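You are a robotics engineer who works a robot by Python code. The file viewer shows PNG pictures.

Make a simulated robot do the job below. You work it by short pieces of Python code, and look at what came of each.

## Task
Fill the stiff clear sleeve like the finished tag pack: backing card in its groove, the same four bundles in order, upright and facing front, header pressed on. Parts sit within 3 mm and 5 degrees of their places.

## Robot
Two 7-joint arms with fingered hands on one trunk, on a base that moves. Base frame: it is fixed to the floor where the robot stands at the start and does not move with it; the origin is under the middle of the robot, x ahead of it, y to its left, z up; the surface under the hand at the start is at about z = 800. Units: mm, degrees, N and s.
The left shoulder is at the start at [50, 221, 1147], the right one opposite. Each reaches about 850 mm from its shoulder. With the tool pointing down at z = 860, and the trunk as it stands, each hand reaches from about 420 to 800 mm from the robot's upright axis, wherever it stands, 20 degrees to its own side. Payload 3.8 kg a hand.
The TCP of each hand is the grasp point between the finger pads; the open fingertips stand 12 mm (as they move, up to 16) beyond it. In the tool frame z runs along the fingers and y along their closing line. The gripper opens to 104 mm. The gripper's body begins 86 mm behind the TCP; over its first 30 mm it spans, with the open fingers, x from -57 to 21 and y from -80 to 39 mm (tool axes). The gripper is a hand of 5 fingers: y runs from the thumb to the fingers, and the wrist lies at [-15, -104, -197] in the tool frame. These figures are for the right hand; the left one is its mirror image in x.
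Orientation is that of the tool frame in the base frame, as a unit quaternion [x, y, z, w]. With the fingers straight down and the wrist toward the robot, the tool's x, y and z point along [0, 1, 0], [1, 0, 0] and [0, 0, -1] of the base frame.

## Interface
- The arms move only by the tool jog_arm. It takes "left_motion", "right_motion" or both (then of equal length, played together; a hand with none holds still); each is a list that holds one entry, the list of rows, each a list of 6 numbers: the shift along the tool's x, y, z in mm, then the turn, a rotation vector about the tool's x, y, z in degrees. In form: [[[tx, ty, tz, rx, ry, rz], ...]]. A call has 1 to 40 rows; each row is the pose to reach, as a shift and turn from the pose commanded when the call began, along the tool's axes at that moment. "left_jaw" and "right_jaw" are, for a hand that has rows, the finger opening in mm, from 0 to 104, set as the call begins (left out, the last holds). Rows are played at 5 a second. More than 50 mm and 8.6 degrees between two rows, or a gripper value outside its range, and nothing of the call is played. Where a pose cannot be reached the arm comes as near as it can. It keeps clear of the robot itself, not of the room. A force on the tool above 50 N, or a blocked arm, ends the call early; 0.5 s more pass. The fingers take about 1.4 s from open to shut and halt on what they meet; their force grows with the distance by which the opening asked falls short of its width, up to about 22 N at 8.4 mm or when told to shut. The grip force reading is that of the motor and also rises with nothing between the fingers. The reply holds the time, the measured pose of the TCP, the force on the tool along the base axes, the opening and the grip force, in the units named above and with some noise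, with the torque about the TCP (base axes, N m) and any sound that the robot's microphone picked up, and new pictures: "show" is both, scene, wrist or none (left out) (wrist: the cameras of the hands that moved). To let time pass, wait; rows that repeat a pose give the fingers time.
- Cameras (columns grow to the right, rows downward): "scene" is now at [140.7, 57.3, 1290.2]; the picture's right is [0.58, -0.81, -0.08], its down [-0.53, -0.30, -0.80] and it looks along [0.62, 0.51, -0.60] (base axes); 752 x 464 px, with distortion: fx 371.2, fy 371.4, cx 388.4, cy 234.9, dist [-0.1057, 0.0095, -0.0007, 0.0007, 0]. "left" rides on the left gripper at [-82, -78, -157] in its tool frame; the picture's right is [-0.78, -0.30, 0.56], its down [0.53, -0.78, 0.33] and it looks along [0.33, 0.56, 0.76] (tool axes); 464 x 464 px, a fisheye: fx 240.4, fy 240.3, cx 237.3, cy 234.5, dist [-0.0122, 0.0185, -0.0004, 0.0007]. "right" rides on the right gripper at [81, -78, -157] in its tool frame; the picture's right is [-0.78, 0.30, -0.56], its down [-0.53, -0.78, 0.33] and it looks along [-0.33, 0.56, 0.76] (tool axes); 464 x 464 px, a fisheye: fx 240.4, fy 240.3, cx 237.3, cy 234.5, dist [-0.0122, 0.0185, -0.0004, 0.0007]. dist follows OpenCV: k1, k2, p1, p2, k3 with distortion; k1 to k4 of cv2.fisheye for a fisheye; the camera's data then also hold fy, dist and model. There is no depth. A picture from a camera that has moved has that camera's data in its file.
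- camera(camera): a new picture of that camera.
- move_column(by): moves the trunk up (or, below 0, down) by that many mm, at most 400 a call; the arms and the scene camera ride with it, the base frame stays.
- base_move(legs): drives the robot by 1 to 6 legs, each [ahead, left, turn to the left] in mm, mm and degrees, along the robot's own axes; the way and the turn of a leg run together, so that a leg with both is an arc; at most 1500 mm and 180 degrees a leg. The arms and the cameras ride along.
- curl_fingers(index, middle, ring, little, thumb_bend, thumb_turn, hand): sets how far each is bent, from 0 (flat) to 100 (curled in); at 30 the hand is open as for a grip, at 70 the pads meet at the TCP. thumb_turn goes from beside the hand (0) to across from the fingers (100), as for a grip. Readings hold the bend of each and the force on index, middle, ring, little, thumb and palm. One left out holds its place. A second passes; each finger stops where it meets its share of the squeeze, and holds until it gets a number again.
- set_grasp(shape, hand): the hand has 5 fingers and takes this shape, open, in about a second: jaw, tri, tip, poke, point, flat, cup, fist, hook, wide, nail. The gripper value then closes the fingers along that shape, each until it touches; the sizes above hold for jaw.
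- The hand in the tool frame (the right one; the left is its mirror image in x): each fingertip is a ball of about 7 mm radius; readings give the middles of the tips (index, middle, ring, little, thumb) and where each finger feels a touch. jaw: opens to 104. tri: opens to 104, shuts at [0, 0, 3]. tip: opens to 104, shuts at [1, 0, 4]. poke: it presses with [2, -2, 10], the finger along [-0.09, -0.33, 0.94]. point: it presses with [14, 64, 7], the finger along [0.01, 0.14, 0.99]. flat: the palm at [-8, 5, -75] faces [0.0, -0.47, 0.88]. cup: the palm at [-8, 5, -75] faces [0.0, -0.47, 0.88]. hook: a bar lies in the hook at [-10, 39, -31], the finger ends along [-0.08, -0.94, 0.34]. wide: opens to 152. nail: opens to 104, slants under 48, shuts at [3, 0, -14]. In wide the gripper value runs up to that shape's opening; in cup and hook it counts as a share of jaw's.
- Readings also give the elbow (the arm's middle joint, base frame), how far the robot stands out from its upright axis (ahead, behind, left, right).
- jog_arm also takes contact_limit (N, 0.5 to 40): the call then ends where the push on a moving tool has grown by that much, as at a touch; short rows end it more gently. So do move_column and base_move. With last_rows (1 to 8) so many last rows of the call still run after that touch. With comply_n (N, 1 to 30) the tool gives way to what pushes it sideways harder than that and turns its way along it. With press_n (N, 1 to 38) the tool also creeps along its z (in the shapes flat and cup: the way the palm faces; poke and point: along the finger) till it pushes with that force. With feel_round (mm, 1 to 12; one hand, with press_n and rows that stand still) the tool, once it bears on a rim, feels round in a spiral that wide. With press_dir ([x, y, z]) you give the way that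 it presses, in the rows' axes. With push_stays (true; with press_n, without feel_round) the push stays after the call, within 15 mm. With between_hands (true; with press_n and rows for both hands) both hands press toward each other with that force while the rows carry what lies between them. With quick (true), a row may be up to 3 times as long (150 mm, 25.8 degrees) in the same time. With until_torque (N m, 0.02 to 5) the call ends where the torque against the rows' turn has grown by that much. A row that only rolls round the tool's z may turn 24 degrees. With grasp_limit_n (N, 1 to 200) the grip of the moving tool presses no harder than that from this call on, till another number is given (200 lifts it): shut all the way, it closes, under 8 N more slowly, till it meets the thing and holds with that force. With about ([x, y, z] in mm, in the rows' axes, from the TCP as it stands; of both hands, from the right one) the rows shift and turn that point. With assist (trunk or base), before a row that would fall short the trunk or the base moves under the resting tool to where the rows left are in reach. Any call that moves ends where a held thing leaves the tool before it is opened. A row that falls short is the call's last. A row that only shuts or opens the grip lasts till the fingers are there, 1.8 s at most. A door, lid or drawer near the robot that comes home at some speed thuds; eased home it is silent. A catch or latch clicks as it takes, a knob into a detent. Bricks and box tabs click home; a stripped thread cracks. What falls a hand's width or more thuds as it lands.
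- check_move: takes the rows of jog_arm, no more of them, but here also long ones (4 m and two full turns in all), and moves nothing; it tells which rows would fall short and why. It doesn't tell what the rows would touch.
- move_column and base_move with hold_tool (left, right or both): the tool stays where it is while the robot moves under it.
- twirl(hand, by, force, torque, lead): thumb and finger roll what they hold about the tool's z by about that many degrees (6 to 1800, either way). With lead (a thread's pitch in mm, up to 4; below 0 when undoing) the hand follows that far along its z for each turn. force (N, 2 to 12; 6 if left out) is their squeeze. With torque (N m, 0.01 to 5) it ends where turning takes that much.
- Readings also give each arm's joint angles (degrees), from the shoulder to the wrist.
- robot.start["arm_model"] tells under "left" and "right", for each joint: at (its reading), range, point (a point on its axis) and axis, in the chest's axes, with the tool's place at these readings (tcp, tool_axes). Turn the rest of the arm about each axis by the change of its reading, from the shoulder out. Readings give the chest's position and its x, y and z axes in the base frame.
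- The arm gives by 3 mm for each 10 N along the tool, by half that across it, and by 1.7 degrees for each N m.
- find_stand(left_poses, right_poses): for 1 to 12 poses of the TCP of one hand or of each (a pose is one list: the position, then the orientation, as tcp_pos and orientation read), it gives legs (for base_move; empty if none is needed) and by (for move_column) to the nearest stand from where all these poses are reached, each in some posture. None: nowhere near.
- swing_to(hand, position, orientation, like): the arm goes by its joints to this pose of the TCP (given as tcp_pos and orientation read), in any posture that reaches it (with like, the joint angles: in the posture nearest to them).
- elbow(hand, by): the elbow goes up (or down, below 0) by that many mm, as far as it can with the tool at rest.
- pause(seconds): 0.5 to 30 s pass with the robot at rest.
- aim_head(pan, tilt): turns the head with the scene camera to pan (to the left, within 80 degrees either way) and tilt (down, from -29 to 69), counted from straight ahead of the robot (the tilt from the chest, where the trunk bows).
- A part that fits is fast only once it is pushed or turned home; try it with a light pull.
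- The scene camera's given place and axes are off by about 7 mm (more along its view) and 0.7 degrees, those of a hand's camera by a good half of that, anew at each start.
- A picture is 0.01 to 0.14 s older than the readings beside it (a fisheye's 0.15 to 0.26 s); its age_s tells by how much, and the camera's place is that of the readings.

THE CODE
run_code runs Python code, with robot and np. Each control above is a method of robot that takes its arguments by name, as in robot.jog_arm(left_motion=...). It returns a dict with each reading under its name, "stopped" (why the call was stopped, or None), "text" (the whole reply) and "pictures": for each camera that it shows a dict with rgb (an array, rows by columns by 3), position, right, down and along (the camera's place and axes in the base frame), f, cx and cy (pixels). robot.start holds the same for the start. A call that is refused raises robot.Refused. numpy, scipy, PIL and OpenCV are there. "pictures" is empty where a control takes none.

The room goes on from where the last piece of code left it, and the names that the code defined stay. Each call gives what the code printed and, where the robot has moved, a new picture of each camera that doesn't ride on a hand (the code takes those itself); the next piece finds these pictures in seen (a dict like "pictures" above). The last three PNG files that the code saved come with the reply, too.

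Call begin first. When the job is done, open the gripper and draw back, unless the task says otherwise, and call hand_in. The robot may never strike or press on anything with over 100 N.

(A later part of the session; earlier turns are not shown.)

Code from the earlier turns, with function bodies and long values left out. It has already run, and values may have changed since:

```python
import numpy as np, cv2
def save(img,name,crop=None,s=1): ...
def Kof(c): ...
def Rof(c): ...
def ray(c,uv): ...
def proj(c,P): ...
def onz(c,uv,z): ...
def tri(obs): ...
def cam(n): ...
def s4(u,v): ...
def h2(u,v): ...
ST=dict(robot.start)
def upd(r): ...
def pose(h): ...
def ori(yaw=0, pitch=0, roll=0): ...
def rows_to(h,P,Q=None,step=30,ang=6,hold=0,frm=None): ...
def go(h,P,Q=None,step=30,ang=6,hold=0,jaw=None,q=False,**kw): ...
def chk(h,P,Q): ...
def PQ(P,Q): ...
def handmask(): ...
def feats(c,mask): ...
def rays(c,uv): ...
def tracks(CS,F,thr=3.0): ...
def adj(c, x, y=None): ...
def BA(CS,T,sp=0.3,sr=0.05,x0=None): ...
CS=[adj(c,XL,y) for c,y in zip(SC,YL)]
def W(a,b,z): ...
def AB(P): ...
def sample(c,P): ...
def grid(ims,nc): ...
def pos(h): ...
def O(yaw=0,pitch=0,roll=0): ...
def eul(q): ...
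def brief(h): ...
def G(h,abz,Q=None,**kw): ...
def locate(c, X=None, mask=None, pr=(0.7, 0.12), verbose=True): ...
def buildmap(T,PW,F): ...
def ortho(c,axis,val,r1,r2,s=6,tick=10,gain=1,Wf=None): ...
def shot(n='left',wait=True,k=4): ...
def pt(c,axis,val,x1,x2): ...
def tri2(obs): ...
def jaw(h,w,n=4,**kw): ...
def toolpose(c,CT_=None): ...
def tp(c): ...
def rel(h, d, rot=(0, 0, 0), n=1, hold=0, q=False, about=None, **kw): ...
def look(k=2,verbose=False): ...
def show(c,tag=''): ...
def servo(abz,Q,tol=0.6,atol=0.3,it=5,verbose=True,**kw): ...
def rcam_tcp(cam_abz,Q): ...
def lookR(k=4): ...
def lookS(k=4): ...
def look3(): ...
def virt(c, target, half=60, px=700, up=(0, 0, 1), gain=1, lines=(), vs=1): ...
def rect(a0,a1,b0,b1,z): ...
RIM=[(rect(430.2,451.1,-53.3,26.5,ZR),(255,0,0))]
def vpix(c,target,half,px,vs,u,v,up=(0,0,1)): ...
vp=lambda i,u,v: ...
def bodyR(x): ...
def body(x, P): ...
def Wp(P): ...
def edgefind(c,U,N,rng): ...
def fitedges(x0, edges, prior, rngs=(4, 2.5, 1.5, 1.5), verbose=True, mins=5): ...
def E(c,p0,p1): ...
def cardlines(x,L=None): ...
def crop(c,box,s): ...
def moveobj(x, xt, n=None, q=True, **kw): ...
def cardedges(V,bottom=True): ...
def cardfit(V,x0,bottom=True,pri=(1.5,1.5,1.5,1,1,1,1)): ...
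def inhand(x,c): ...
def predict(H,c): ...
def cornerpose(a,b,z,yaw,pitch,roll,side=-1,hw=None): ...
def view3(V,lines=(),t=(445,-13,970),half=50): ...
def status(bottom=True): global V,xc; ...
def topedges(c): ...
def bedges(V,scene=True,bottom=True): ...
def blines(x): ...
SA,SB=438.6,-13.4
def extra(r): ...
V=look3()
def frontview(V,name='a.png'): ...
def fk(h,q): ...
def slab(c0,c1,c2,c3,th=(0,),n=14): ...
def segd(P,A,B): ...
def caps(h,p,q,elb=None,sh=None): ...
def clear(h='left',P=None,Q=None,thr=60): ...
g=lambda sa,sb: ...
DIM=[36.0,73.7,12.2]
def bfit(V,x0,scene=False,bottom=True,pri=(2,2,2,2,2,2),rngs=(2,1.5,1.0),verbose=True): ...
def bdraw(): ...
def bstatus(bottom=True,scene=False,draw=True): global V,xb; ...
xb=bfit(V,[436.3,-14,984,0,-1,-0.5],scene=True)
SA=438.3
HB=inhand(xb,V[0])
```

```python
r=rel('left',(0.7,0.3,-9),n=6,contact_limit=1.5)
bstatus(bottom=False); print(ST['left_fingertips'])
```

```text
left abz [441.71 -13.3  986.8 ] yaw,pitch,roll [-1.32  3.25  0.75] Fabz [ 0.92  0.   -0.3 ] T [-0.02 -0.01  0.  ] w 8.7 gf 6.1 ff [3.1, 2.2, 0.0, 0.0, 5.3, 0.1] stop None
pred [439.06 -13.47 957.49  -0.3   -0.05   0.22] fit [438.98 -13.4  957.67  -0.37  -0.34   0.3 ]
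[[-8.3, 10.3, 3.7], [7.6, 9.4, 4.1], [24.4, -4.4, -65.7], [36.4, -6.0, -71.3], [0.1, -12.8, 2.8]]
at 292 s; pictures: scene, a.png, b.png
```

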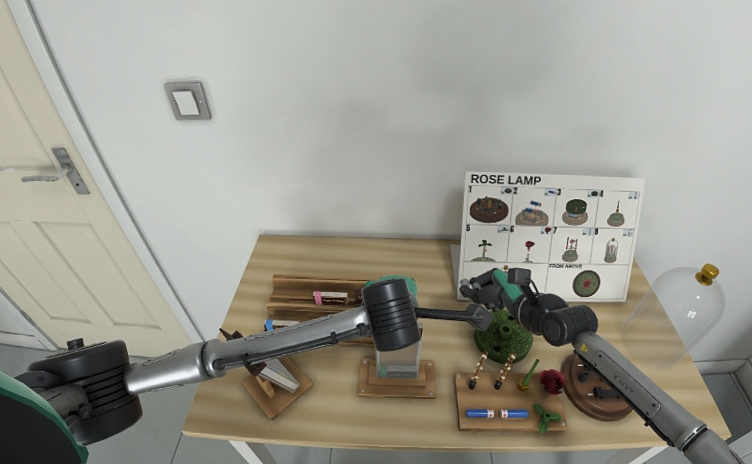

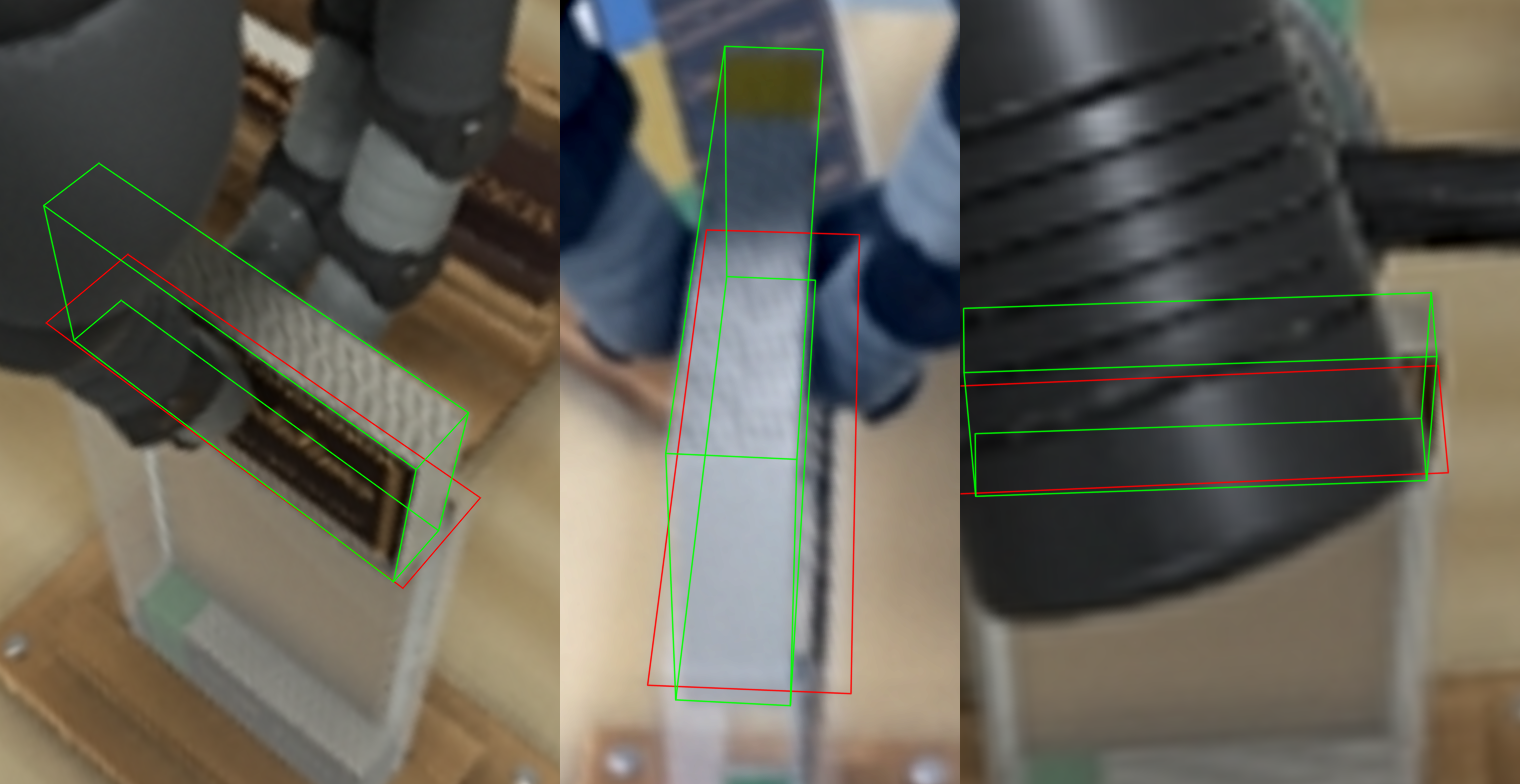

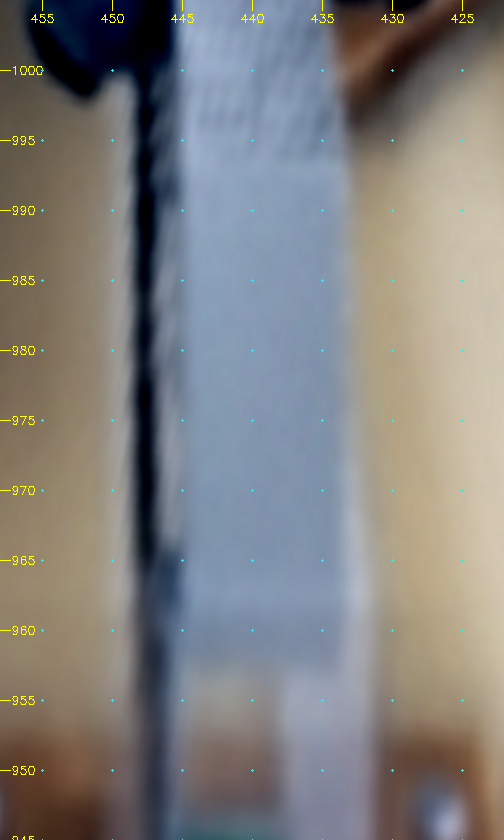

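```python
r=rel('left',(-0.4,0,-10),n=6,contact_limit=1.5)
bstatus(bottom=False,draw=False); show(V[0])
if not r['stopped'] and abs(xb[5])<1.5 and xb[2]<951:
    r=jaw('left',30,n=5); extra(r); brief('left')
    rel('left',(0,0,35),n=3)
    G('left',(500,100,1020),O(0,20))
    V=look3(); frontview(V)
else: bdraw()
```

```text
left abz [440.52 -13.56 976.9 ] yaw,pitch,roll [-1.25  3.16  0.67] Fabz [ 0.01 -0.41  0.3 ] T [ 0.02 -0.02 -0.04] w 9.0 gf 5.8 ff [2.8, 2.3, 0.1, 0.1, 5.1, 0.0] stop None
pred [438.86 -13.91 948.05  -0.27  -0.07   0.23] fit [439.54 -12.65 947.35  -0.71   0.66   1.9 ]
 cam [440.95 -14.6  978.11] [-1.22  3.16  0.7 ] | tcp [440.5  -13.65 977.  ] [-1.31  3.34  0.82]
at 294 s; pictures: scene, a.png, b.png
```

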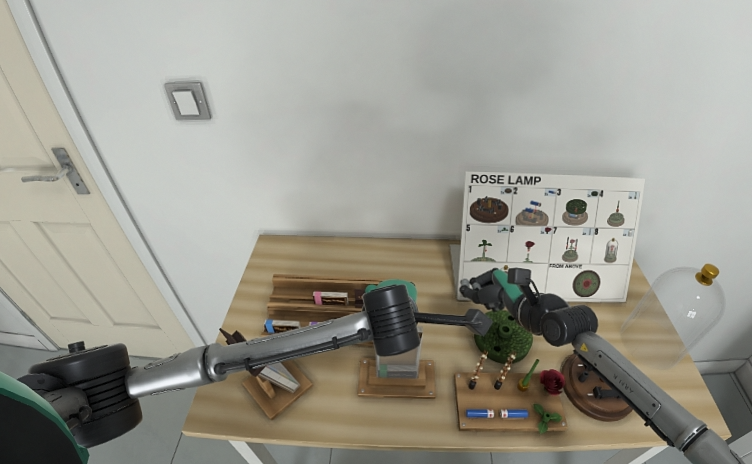

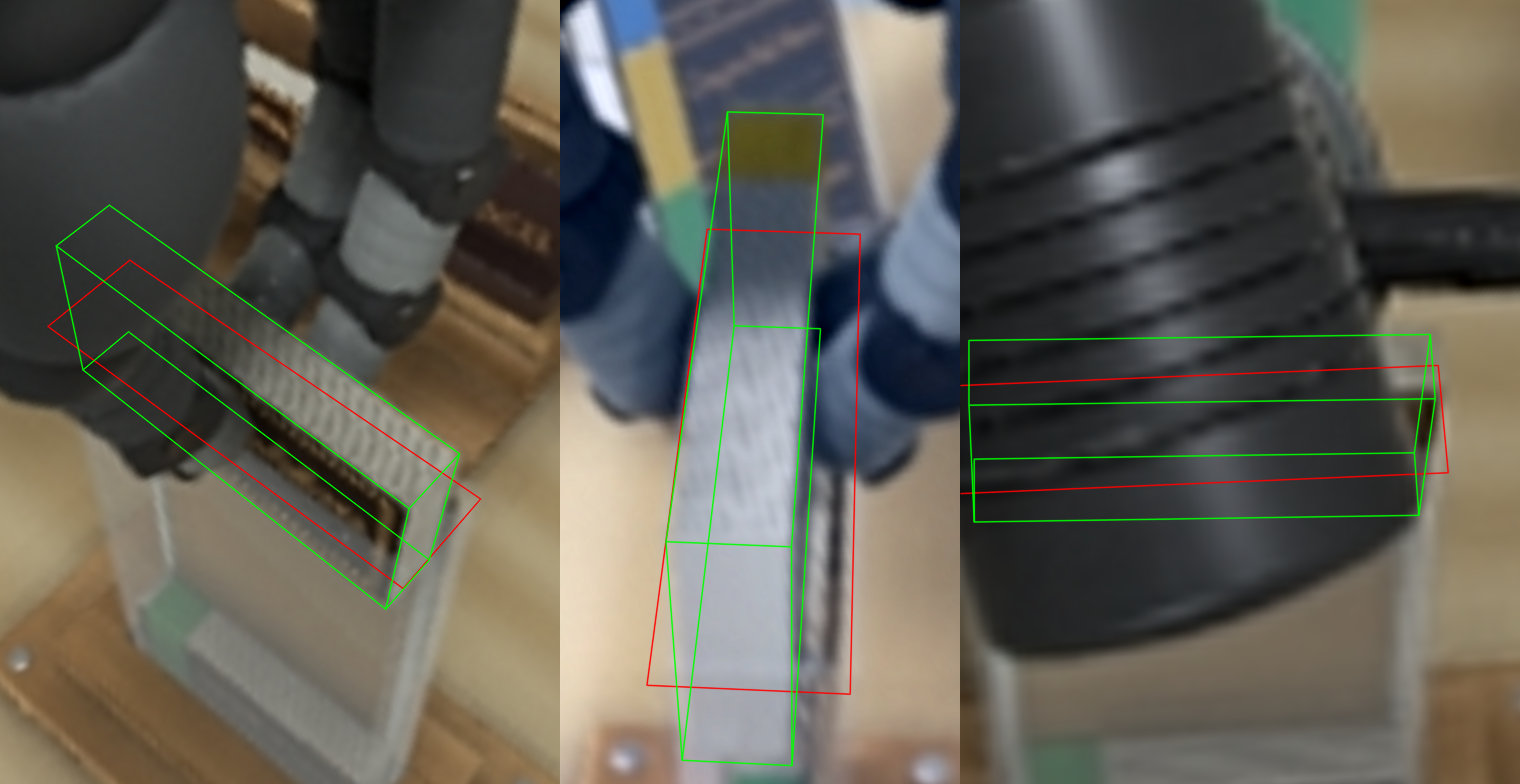

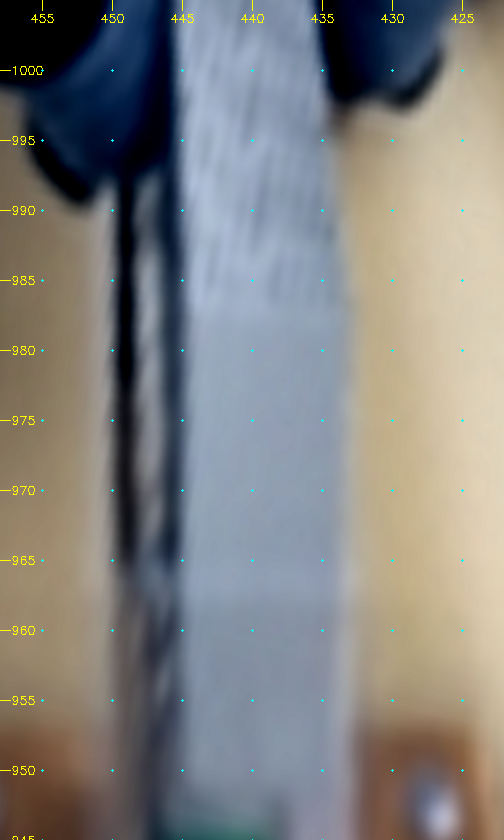

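```python
r=jaw('left',30,n=5); extra(r); brief('left')
rel('left',(0,0,35),n=3)
G('left',(500,100,1020),O(0,20))
V=look3(); frontview(V)
```

```text
heard thud
left abz [440.7 -13.7 976.8] yaw,pitch,roll [-1.31  3.34  0.82] Fabz [0.18 0.37 0.1 ] T [-0.03 -0.03  0.02] w 29.8 gf 0.1 ff [0.0, 0.0, 0.0, 0.0, 0.1, 0.1] stop None
left abz [ 440.15  -13.88 1012.6 ] yaw,pitch,roll [-1.31  3.34  0.82] Fabz [-0.4  -0.42 -0.5 ] T [-0.04  0.02  0.02] w 29.8 gf 0.0 ff [0.0, 0.0, 0.1, 0.0, 0.0, 0.0] stop None
left abz [ 502.21  100.83 1021.1 ] yaw,pitch,roll [ 0.05 19.65  0.  ] Fabz [ 1.18 -0.67  0.6 ] T [0.05 0.02 0.02] w 29.9 gf 0.0 ff [0.0, 0.0, 0.1, 0.0, 0.0, 0.1] stop None
at 299 s; pictures: scene, a.png
```

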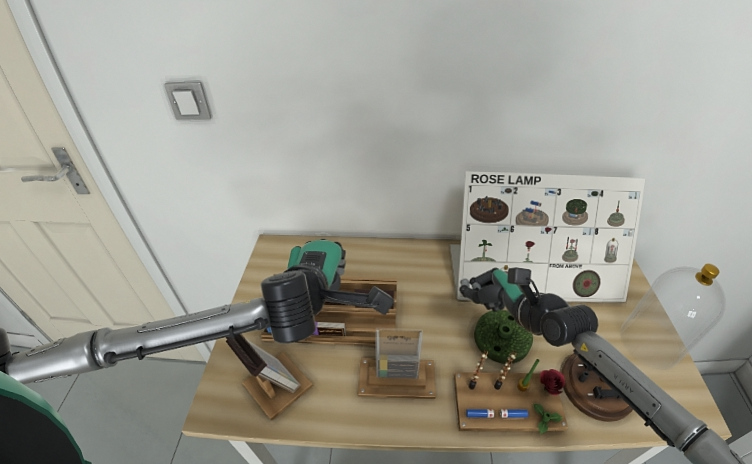

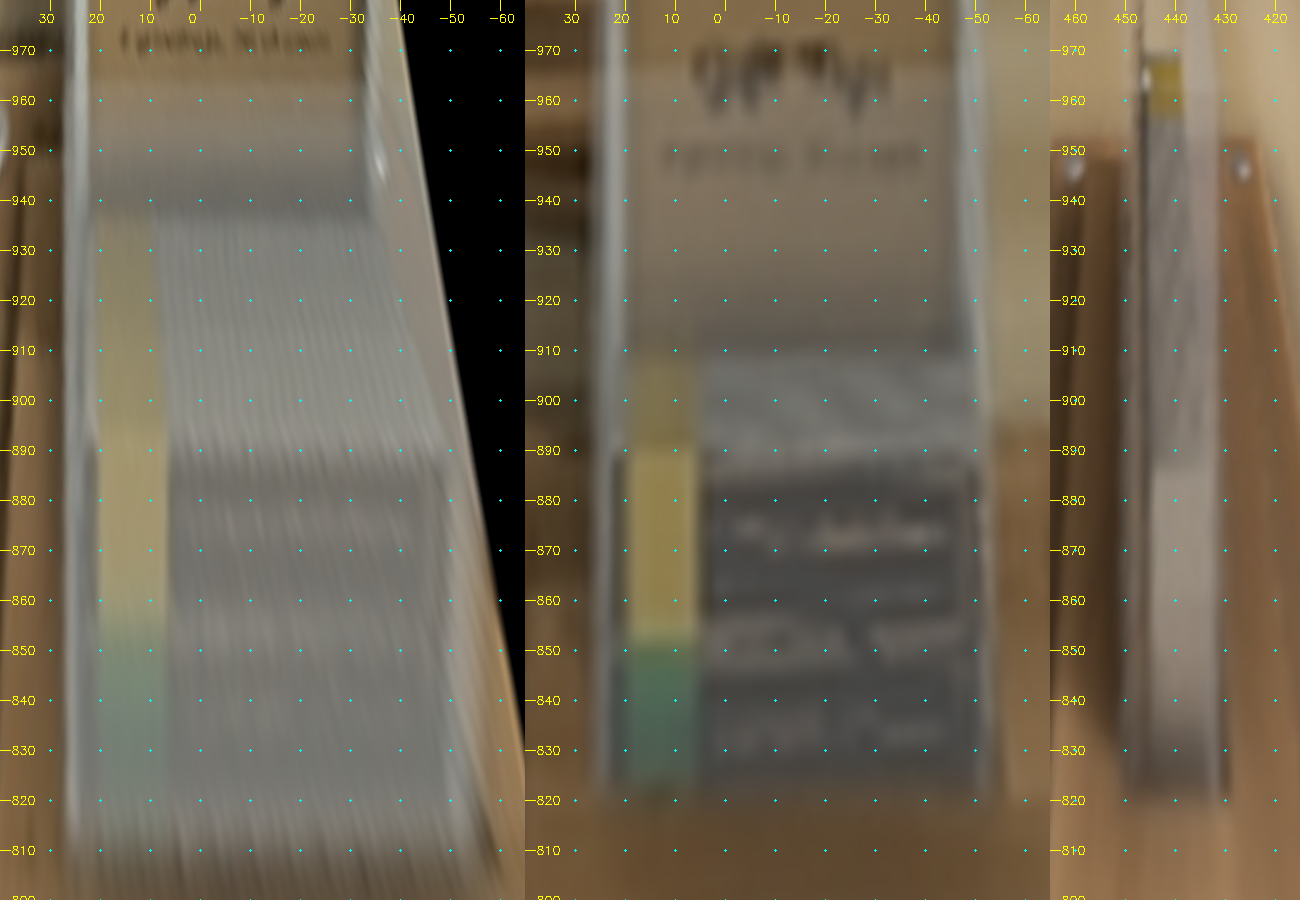

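```python
for e in [(0,0,-30),(0,0,-35),(0,0,-40),(0,-6,-30),(0,-6,-35),(0,0,20),(0,0,25),(0,-6,20),(-90,0,0)]:
    print(e,end=' '); clear('left',(534.5,233.7,837),O(*e),thr=45)
for e in [(0,0,-35),(0,0,22)]:
    print(e,chk('left',W(534.5,233.7,837),O(*e)).split('\n')[0],chk('left',W(439,-13.4,980),O(*e)).split('\n')[0])
save(np.hstack([ortho(CS[18],'b',270,(795,880),(505,675),7)]),'a.png')
```

```text
(0, 0, -30) clear {'flange-sample': 27, 'j6-sample': 19, 'cam-sample': 30, 'stalk-sample': 21}
(0, 0, -35) clear {'flange-sample': 36, 'j6-sample': 33, 'cam-sample': 22, 'stalk-sample': 23}
(0, 0, -40) clear {'cam-sample': 17, 'stalk-sample': 26}
(0, -6, -30) clear {'flange-sample': 40, 'j6-sample': 31, 'cam-sample': 44, 'stalk-sample': 41}
(0, -6, -35) clear {'j6-sample': 44, 'cam-sample': 39, 'stalk-sample': 43}
(0, 0, 20) clear {'flange-sample': 32, 'palm-sample': 36, 'j6-sample': 30, 'cam-sleeve': 44}
(0, 0, 25) clear {'flange-sample': 39, 'palm-sample': 40, 'j6-sample': 34, 'cam-sleeve': 32, 'stalk-sleeve': 42}
(0, -6, 20) clear {'cam-sleeve': 44}
(-90, 0, 0) clear {'cam-sample': 27, 'stalk-sample': 43}
(0, 0, -35) every row is in reach every row is in reach
(0, 0, 22) every row is in reach every row is in reach
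at 299 s; pictures: scene, a.png
```

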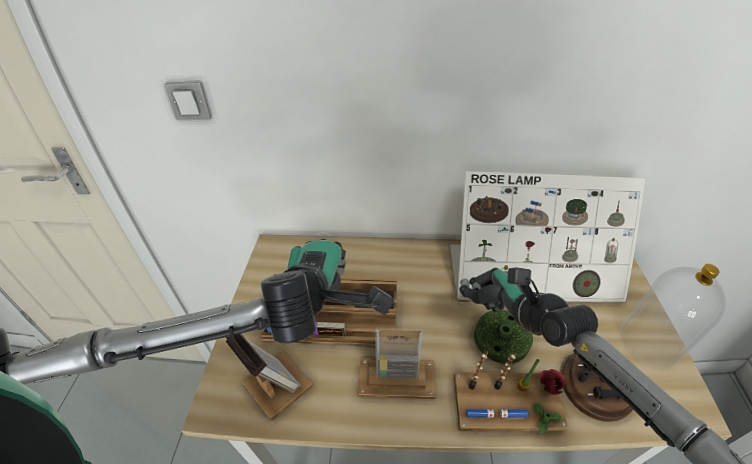

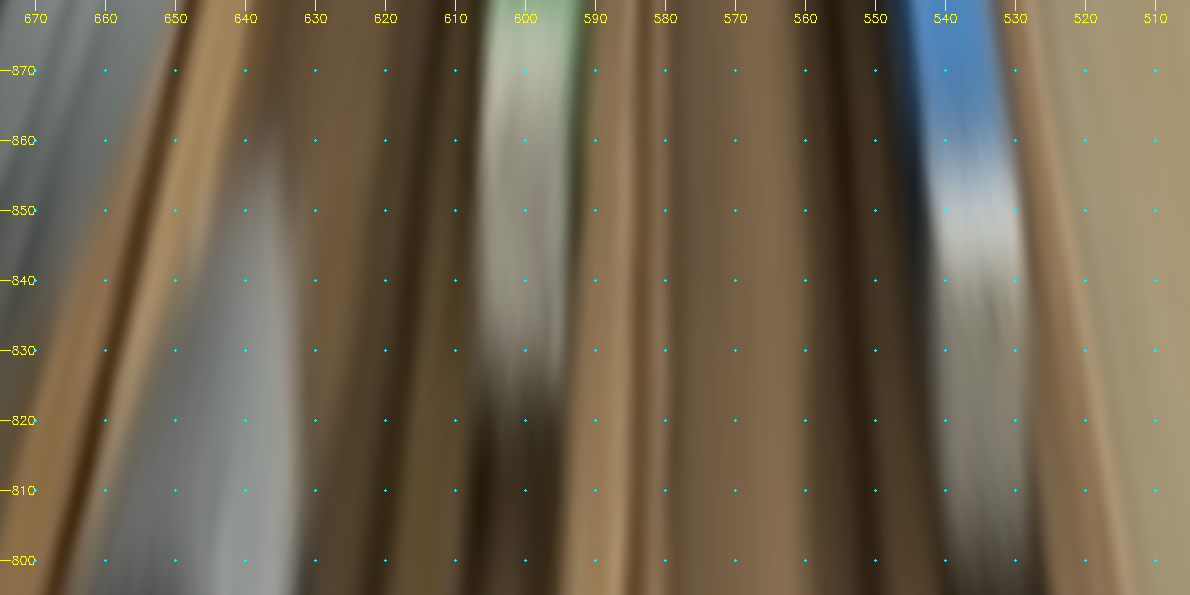

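```python
Qb=O(-0.4,0,20)
G('left',(535,220,960),Qb,jaw=32); clear(); print(AB(ST['left_elbow']))
G('left',(535,232.5,900),Qb,step=12,contact_limit=3); clear(); print(AB(ST['left_elbow']))
c=servo((535,232.5,862),Qb,it=3,tol=0.7,contact_limit=3); clear(); print(AB(ST['left_elbow']))
save(c,'a.png',None,2)
```

```text
left abz [535.04 217.62 958.8 ] yaw,pitch,roll [-0.14  0.25 20.04] Fabz [0.91 0.42 0.5 ] T [ 0.01  0.01 -0.04] w 31.4 gf 0.0 ff [0.0, 0.0, 0.0, 0.1, 0.0, 0.0] stop None
clear {}
[ 217.92  408.45 1220.9 ]
left abz [532.77 233.97 898.7 ] yaw,pitch,roll [-0.56  0.24 19.79] Fabz [-0.37  0.18  0.2 ] T [-0.02  0.   -0.01] w 31.4 gf 0.0 ff [0.0, 0.0, 0.0, 0.0, 0.0, 0.0] stop None
clear {'palm-sample': 57}
[ 209.02  402.41 1198.6 ]
servo 3 cam [535.96 232.76 862.95] [ 0.29 -0.04 20.5 ] | tcp [535.2  232.42 862.  ] [-0.47 -0.26 20.42]
clear {'flange-sample': 45, 'palm-sample': 47, 'j6-sample': 49, 'cam-sleeve': 49, 'stalk-sleeve': 59}
[ 214.31  389.59 1184.7 ]
at 309 s; pictures: scene, a.png
```

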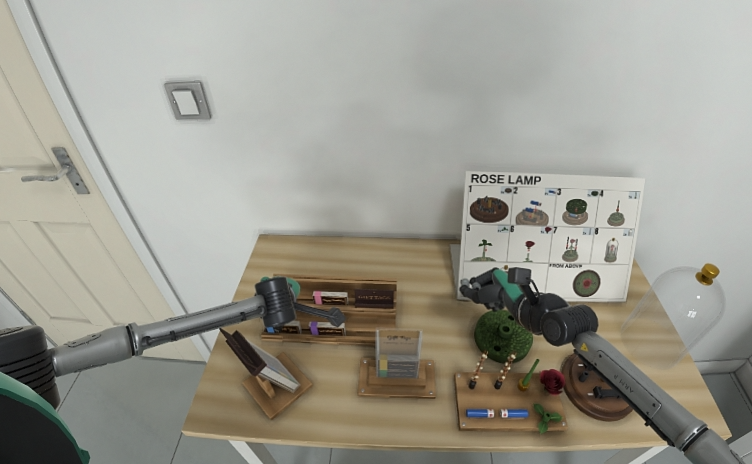

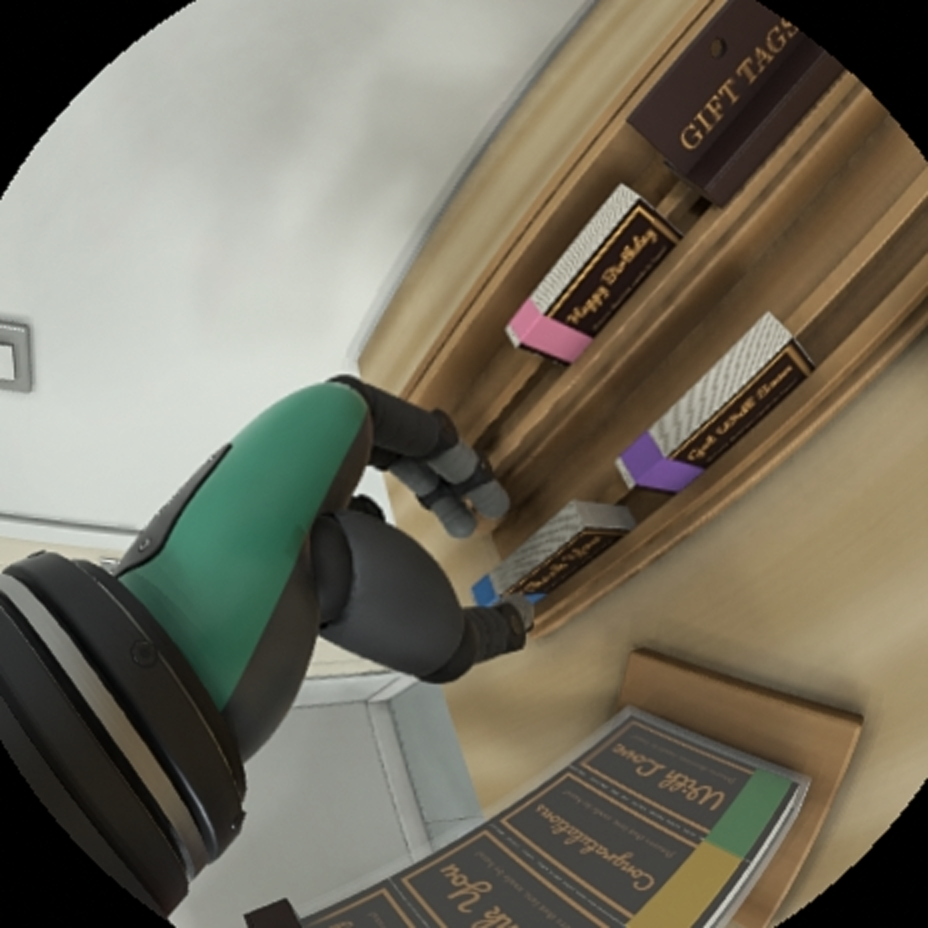

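```python
r=rel('left',(-0.3,0,-25),n=8,contact_limit=2); clear()
c=look(4,True); show(c)
x0=np.array([534.5,233.7,843.5-36,-0.4,0,0]+DIM)
ed=[(cc,(lambda fn:(lambda x:fn(np.r_[x,DIM])))(fn)) for cc,fn in bedges((c,c,c),False,False)[:4]]
xf=np.r_[fitedges(x0[:6],ed,[1.5,1.5,1.,.2,.2,.2],rngs=(2,1.5,1)),DIM]
p_,q_=c['tool']; print('tip mid',AB(p_+q_.apply([0,-0.5,3.5])),'top mid',body(xf,(0,0,36)))
save(virt(c,(534,225,830),55,800,lines=blines(xf)),'a.png')
```

```text
left abz [535.97 231.74 837.8 ] yaw,pitch,roll [-0.47 -0.26 20.42] Fabz [-0.06  0.22  0.5 ] T [ 0.01 -0.01 -0.02] w 31.4 gf 0.1 ff [0.0, 0.0, 0.0, 0.0, 0.1, 0.1] stop None
clear {'flange-sample': 35, 'palm-sample': 39, 'j6-sample': 33, 'cam-sleeve': 41, 'stalk-sleeve': 51, 'fore-sample': 58}
locate n 17 med 0.92 y [-0.35  0.73  0.25  0.07 -0.05 -0.29]
 cam [536.21 230.49 838.4 ] [-0.24 -0.04 20.22] | tcp [535.89 231.86 838.  ] [-0.47 -0.26 20.42]
fit [535.42 234.41 807.47  -0.43   0.01  -0.03] [(13, 0.02, 0.14), (22, -0.03, 0.06), (17, -0.02, 0.12), (14, 0.02, 0.07)]
tip mid [535.72 231.7  835.11] top mid [535.42 234.43 843.47]
at 312 s; pictures: scene, a.png
```

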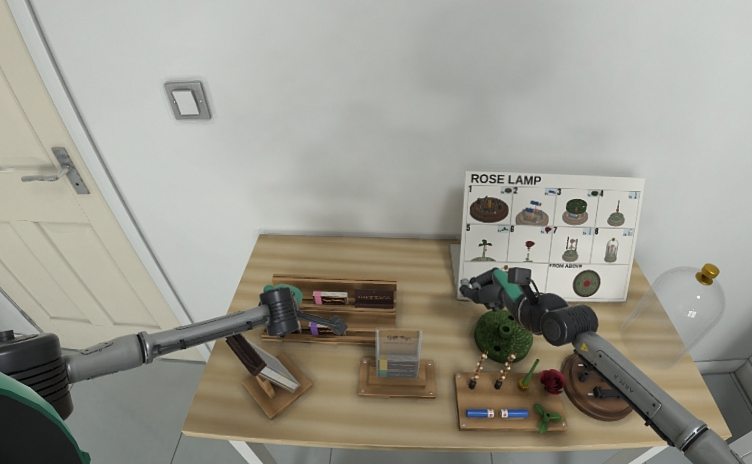

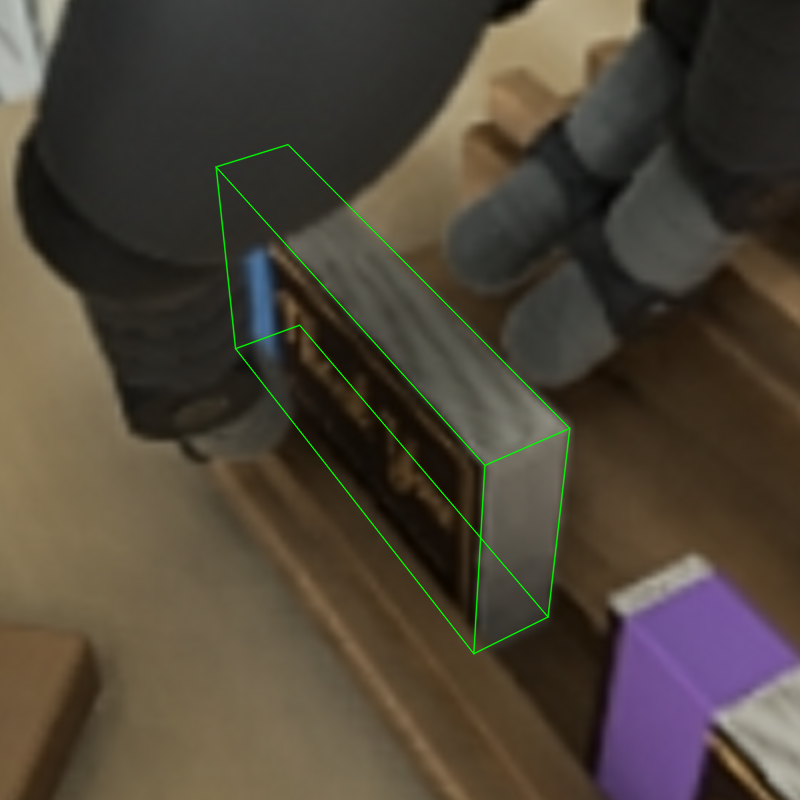

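```python
rel('left',(-0.3,2.2,-1.3),contact_limit=2)
c=look(4); show(c)
jaw('left',18,n=3,grasp_limit_n=6)
r=jaw('left',0,n=8,grasp_limit_n=6); brief('left'); print(ST['left_fingertips'],ST['left_touch'])
c=look(4); C0=c
xf=bfit((c,c,c),x0,False,False) if False else np.r_[fitedges(x0[:6],[(cc,(lambda fn:(lambda x:fn(np.r_[x,DIM])))(fn)) for cc,fn in bedges((c,c,c),False,False)[:4]],[1.5,1.5,1.,.5,.5,.2],rngs=(2,1.5,1)),DIM]
HB=inhand(xf,c); print(HB[0])
rel('left',(0,0,25),n=5,contact_limit=4)
G('left',(540,225,950),Qb,step=15); clear()
c=look(4)
save(np.hstack([crop(C0,(200,220,330,340),6),crop(c,(200,220,330,340),6)]),'a.png')
```

```text
left abz [534.67 233.76 834.9 ] yaw,pitch,roll [-0.47 -0.26 20.42] Fabz [0.43 0.11 0.2 ] T [0.01 0.01 0.04] w 31.4 gf 0.0 ff [0.0, 0.0, 0.1, 0.0, 0.0, 0.0] stop None
 cam [535.35 233.23 836.7 ] [-0.21 -0.08 20.38] | tcp [534.79 233.84 834.9 ] [-0.47 -0.26 20.42]
left abz [534.67 233.76 834.9 ] yaw,pitch,roll [-0.47 -0.26 20.42] Fabz [ 0.2  -0.04 -0.6 ] T [0.03 0.03 0.03] w 8.8 gf 5.9 ff [2.4, 3.1, 0.0, 0.1, 6.0, 0.0] stop None
[[-8.6, 11.3, 3.3], [9.0, 11.9, 4.7], [24.7, -4.9, -65.3], [35.9, -6.5, -70.6], [-0.4, -10.7, 2.8]] [[-9.1, 6.5, 3.6], [9.5, 6.1, 3.2], None, None, [0.3, -4.7, 3.0]]
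fit [534.35 233.27 806.06   0.94  -1.54   0.02] [(13, 0.03, 0.05), (23, -0.01, 0.08), (17, 0.04, 0.08), (15, -0.01, 0.03)]
[-11.16  -1.71  29.46]
left abz [533.52 232.69 862.2 ] yaw,pitch,roll [-0.47 -0.26 20.42] Fabz [-0.56 -0.7   0.2 ] T [-0.01 -0.03 -0.01] w 8.7 gf 5.7 ff [2.8, 3.0, 0.0, 0.1, 6.0, 0.0] stop None
left abz [541.01 228.08 950.1 ] yaw,pitch,roll [-0.13  0.33 19.95] Fabz [ 0.2  -0.04 -0.3 ] T [-0.02 -0.01  0.  ] w 7.6 gf 6.4 ff [2.4, 3.1, 0.0, 0.1, 5.4, 0.0] stop None
clear {}
at 320 s; pictures: scene, a.png
```

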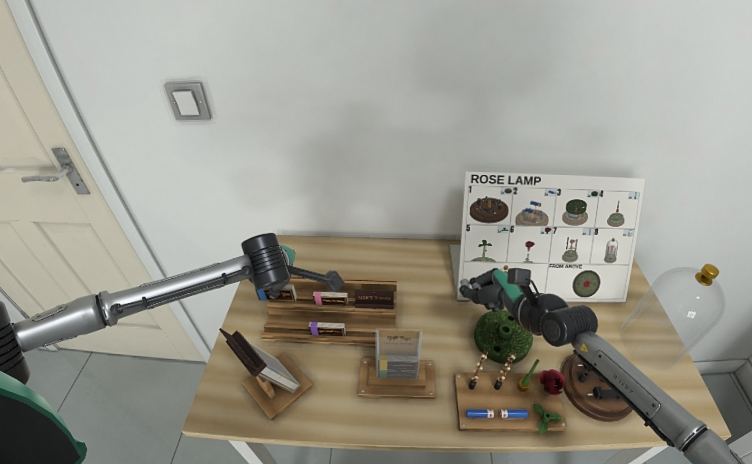

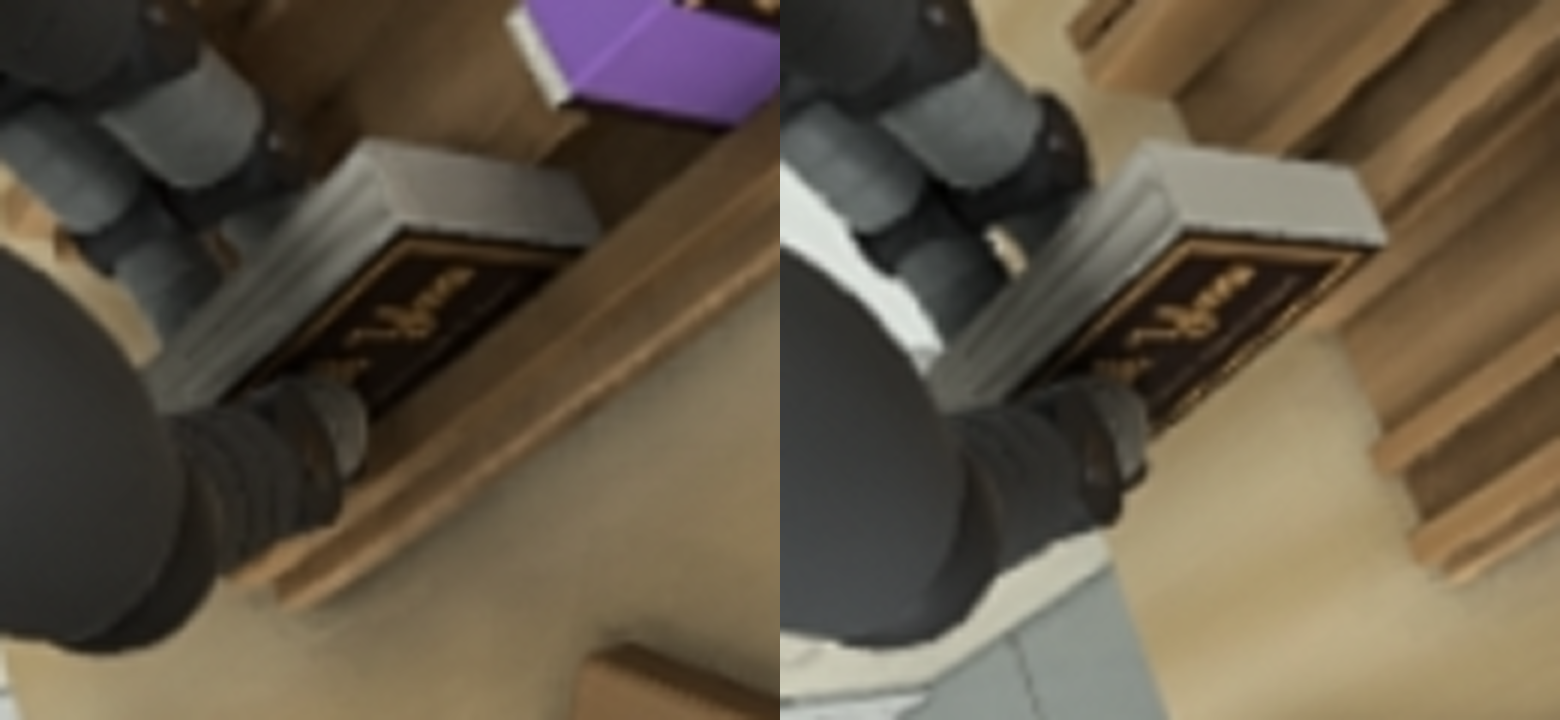

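```python
G('left',(480,100,1030),Qb,step=20)
print(chk('left',W(439,-14,1015),Qb).split('\n')[0],chk('left',W(439,-14,978),Qb).split('\n')[0])
G('left',(439,-14,1015),Qb,step=15,contact_limit=4); print(ST['left_joint angles'])
V=look3(); xp=predict(HB,V[0]); print(xp); xb=bfit(V,xp,scene=False,rngs=(3,2,1.5,1)); HB=inhand(xb,V[0]); bdraw()
```

```text
left abz [ 480.08  100.74 1030.7 ] yaw,pitch,roll [-0.43  0.02 19.89] Fabz [1.22 0.45 0.3 ] T [-0.02 -0.02  0.03] w 7.6 gf 6.0 ff [2.4, 3.0, 0.1, 0.1, 5.4, 0.0] stop None
every row is in reach every row is in reach
left abz [ 437.58  -13.94 1014.7 ] yaw,pitch,roll [-0.37 -0.13 19.92] Fabz [-0.63 -0.07 -0.3 ] T [-0.    0.03  0.  ] w 9.4 gf 6.0 ff [2.8, 3.0, 0.0, 0.0, 5.8, 0.0] stop None
[42.2, 21.8, -67.0, 105.3, 5.7, -108.8, 63.9]
[436.36 -15.57 983.21   1.05  -2.03  -1.18  36.    73.7   12.2 ]
fit [438.48 -14.8  986.25   1.94   1.45  -1.49] [(14, 0.19, 0.34), (23, -0.05, 0.24), (17, -0.0, 0.13), (15, 0.03, 0.08), (27, 0.57, 0.57), (17, -0.05, 0.24), (21, -0.04, 0.15), (15, 0.17, 0.17), (10, 0.14, 0.14), (26, 0.13, 0.18), (6, -0.16, 0.16)]
at 328 s; pictures: scene, a.png, b.png
```

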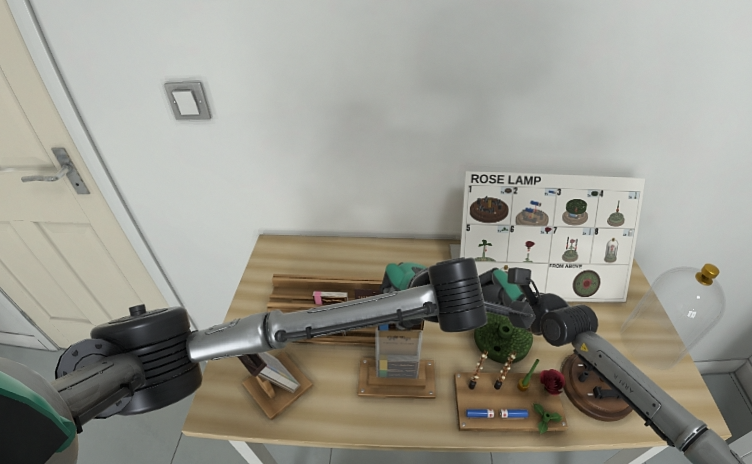

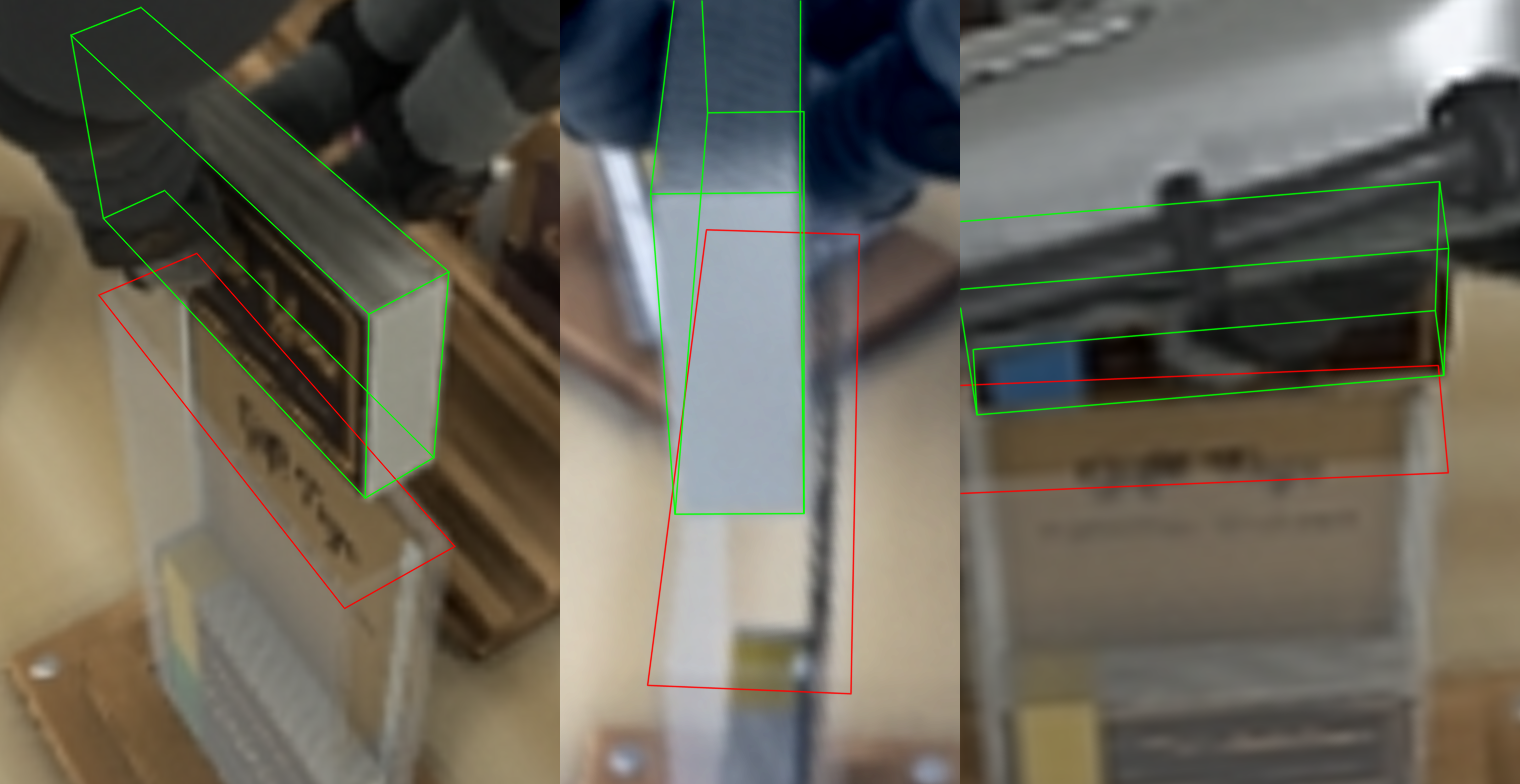

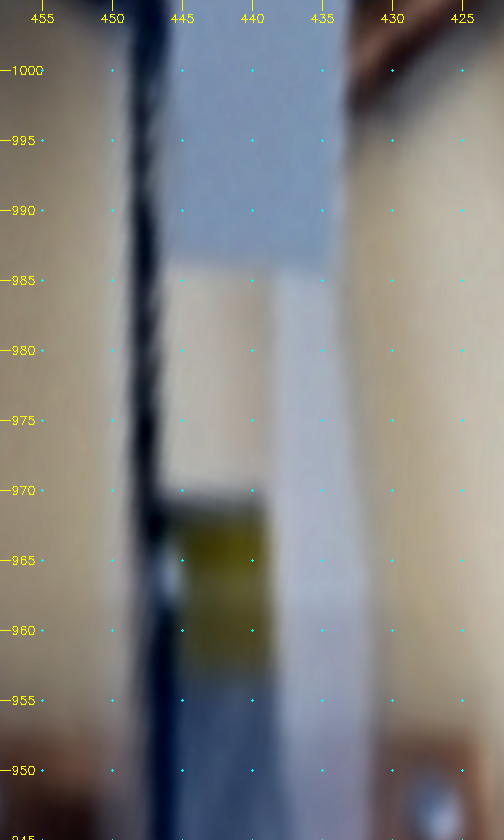

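```python
SA=438.9
xb=bfit(V,xb,scene=True,rngs=(1.5,1.2,1)); HB=inhand(xb,V[0])
moveobj(xb,[SA,SB,968,0,0,0],q=False,contact_limit=2)
bstatus(); print(ST['left_joint angles'])
```

```text
fit [438.45 -14.88 986.21   2.     1.44  -1.59] [(14, 0.19, 0.33), (23, -0.05, 0.26), (17, -0.04, 0.11), (15, -0.0, 0.11), (27, 0.57, 0.57), (17, -0.05, 0.24), (21, -0.03, 0.15), (15, 0.15, 0.16), (10, 0.12, 0.12), (26, 0.11, 0.18), (6, -0.13, 0.13), (21, 0.02, 0.31), (6, -0.28, 0.28), (4, -0.11, 0.11)]
left abz [439.44 -12.91 995.7 ] yaw,pitch,roll [-3.31 -1.77 21.39] Fabz [-0.02 -0.1  -0.9 ] T [-0.   -0.01 -0.04] w 7.7 gf 5.9 ff [2.7, 3.0, 0.1, 0.0, 5.8, 0.0] stop None
pred [438.87 -12.85 966.62  -0.34  -0.04  -0.09] fit [439.08 -12.99 966.98  -1.47   1.26   0.34]
[41.6, 21.9, -68.2, 103.0, 5.8, -105.9, 62.1]
at 330 s; pictures: scene, a.png, b.png
```

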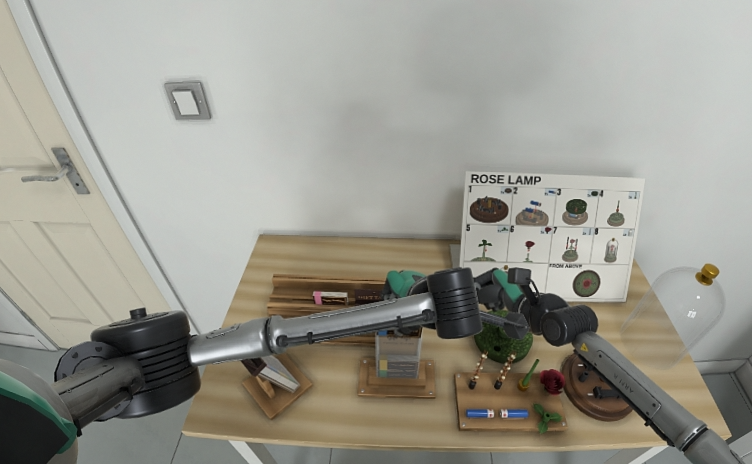

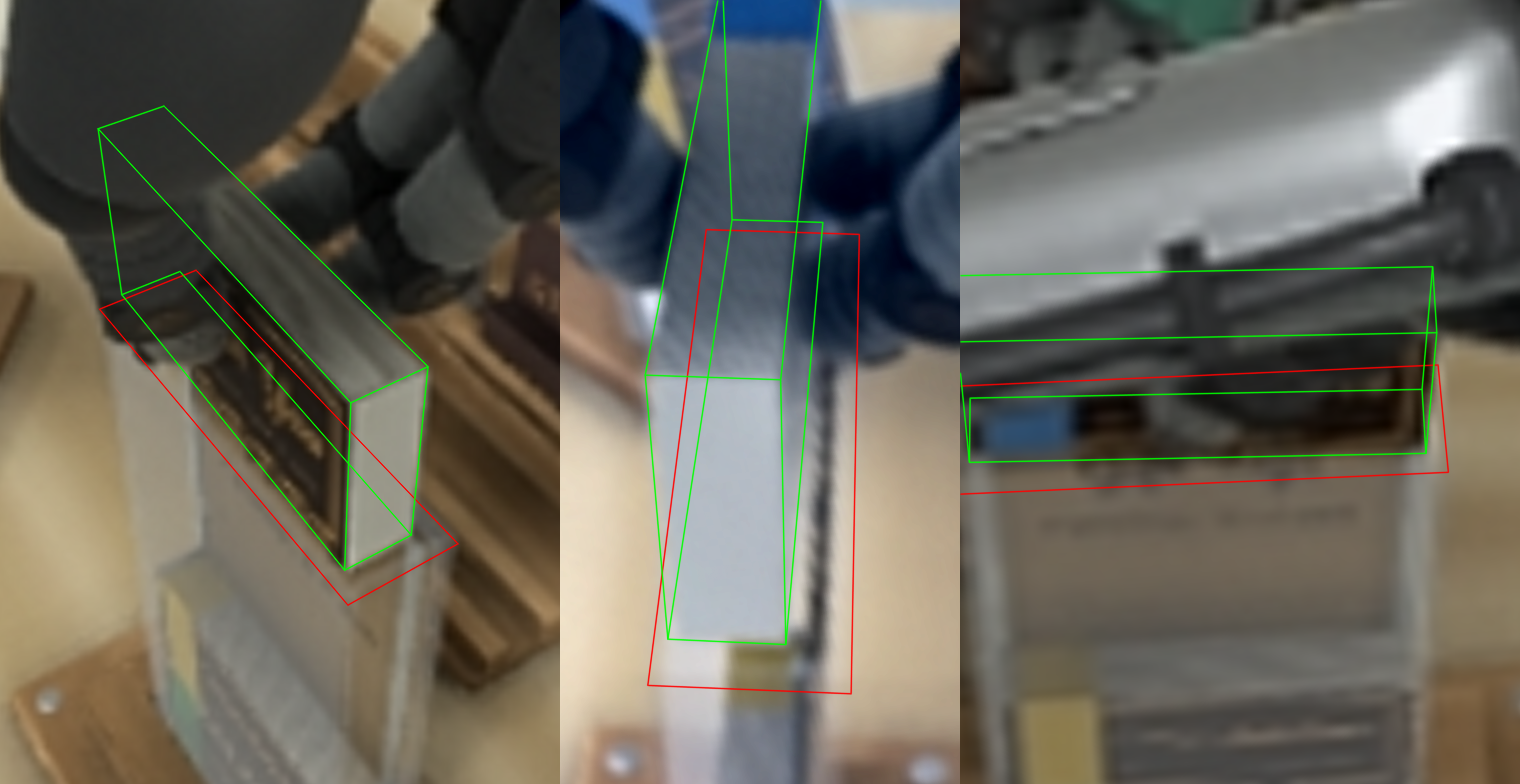

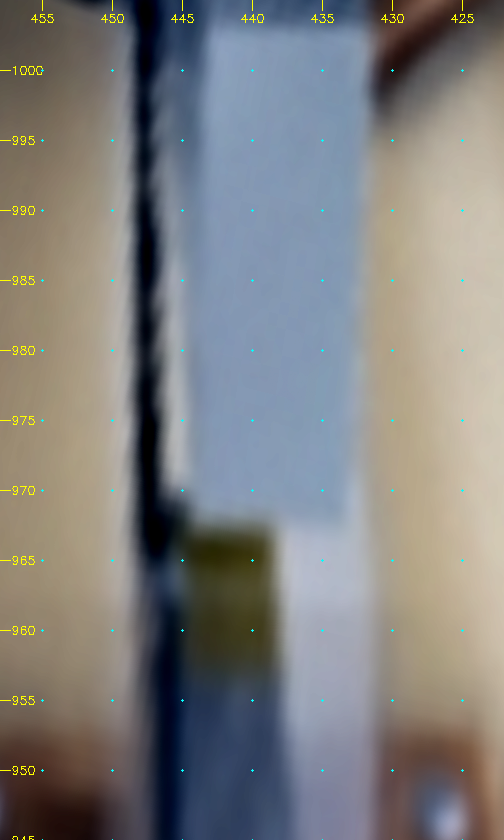

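```python
xb=bfit(V,xb,scene=False,rngs=(1.5,1.2,1)); HB=inhand(xb,V[0])
moveobj(xb,[SA,SB,967,0,0,0],q=False,contact_limit=2)
bstatus(); print(ST['left_fingertips'])
```

```text
fit [439.09 -13.01 966.99  -1.48   1.27   0.34] [(14, 0.41, 0.41), (23, -0.17, 0.17), (17, 0.01, 0.03), (14, 0.08, 0.12), (22, 0.2, 0.46), (14, 0.17, 0.17), (24, 0.04, 0.11), (17, 0.04, 0.1), (9, 0.06, 0.06), (26, 0.16, 0.2), (5, -0.03, 0.05)]
left abz [438.75 -15.11 996.9 ] yaw,pitch,roll [-2.25 -2.75 21.18] Fabz [ 0.06 -1.14 -0.8 ] T [ 0.01 -0.    0.02] w 7.6 gf 6.1 ff [2.7, 3.2, 0.0, 0.0, 5.7, 0.0] stop None
pred [437.92 -14.01 967.73  -0.     0.29   0.28] fit [437.44 -14.07 966.8   -1.35  -2.65  -2.15]
[[-7.7, 11.8, 3.2], [8.5, 12.5, 3.8], [24.7, -3.7, -64.4], [36.9, -6.3, -70.8], [0.2, -10.8, 2.8]]
at 331 s; pictures: scene, a.png, b.png
```

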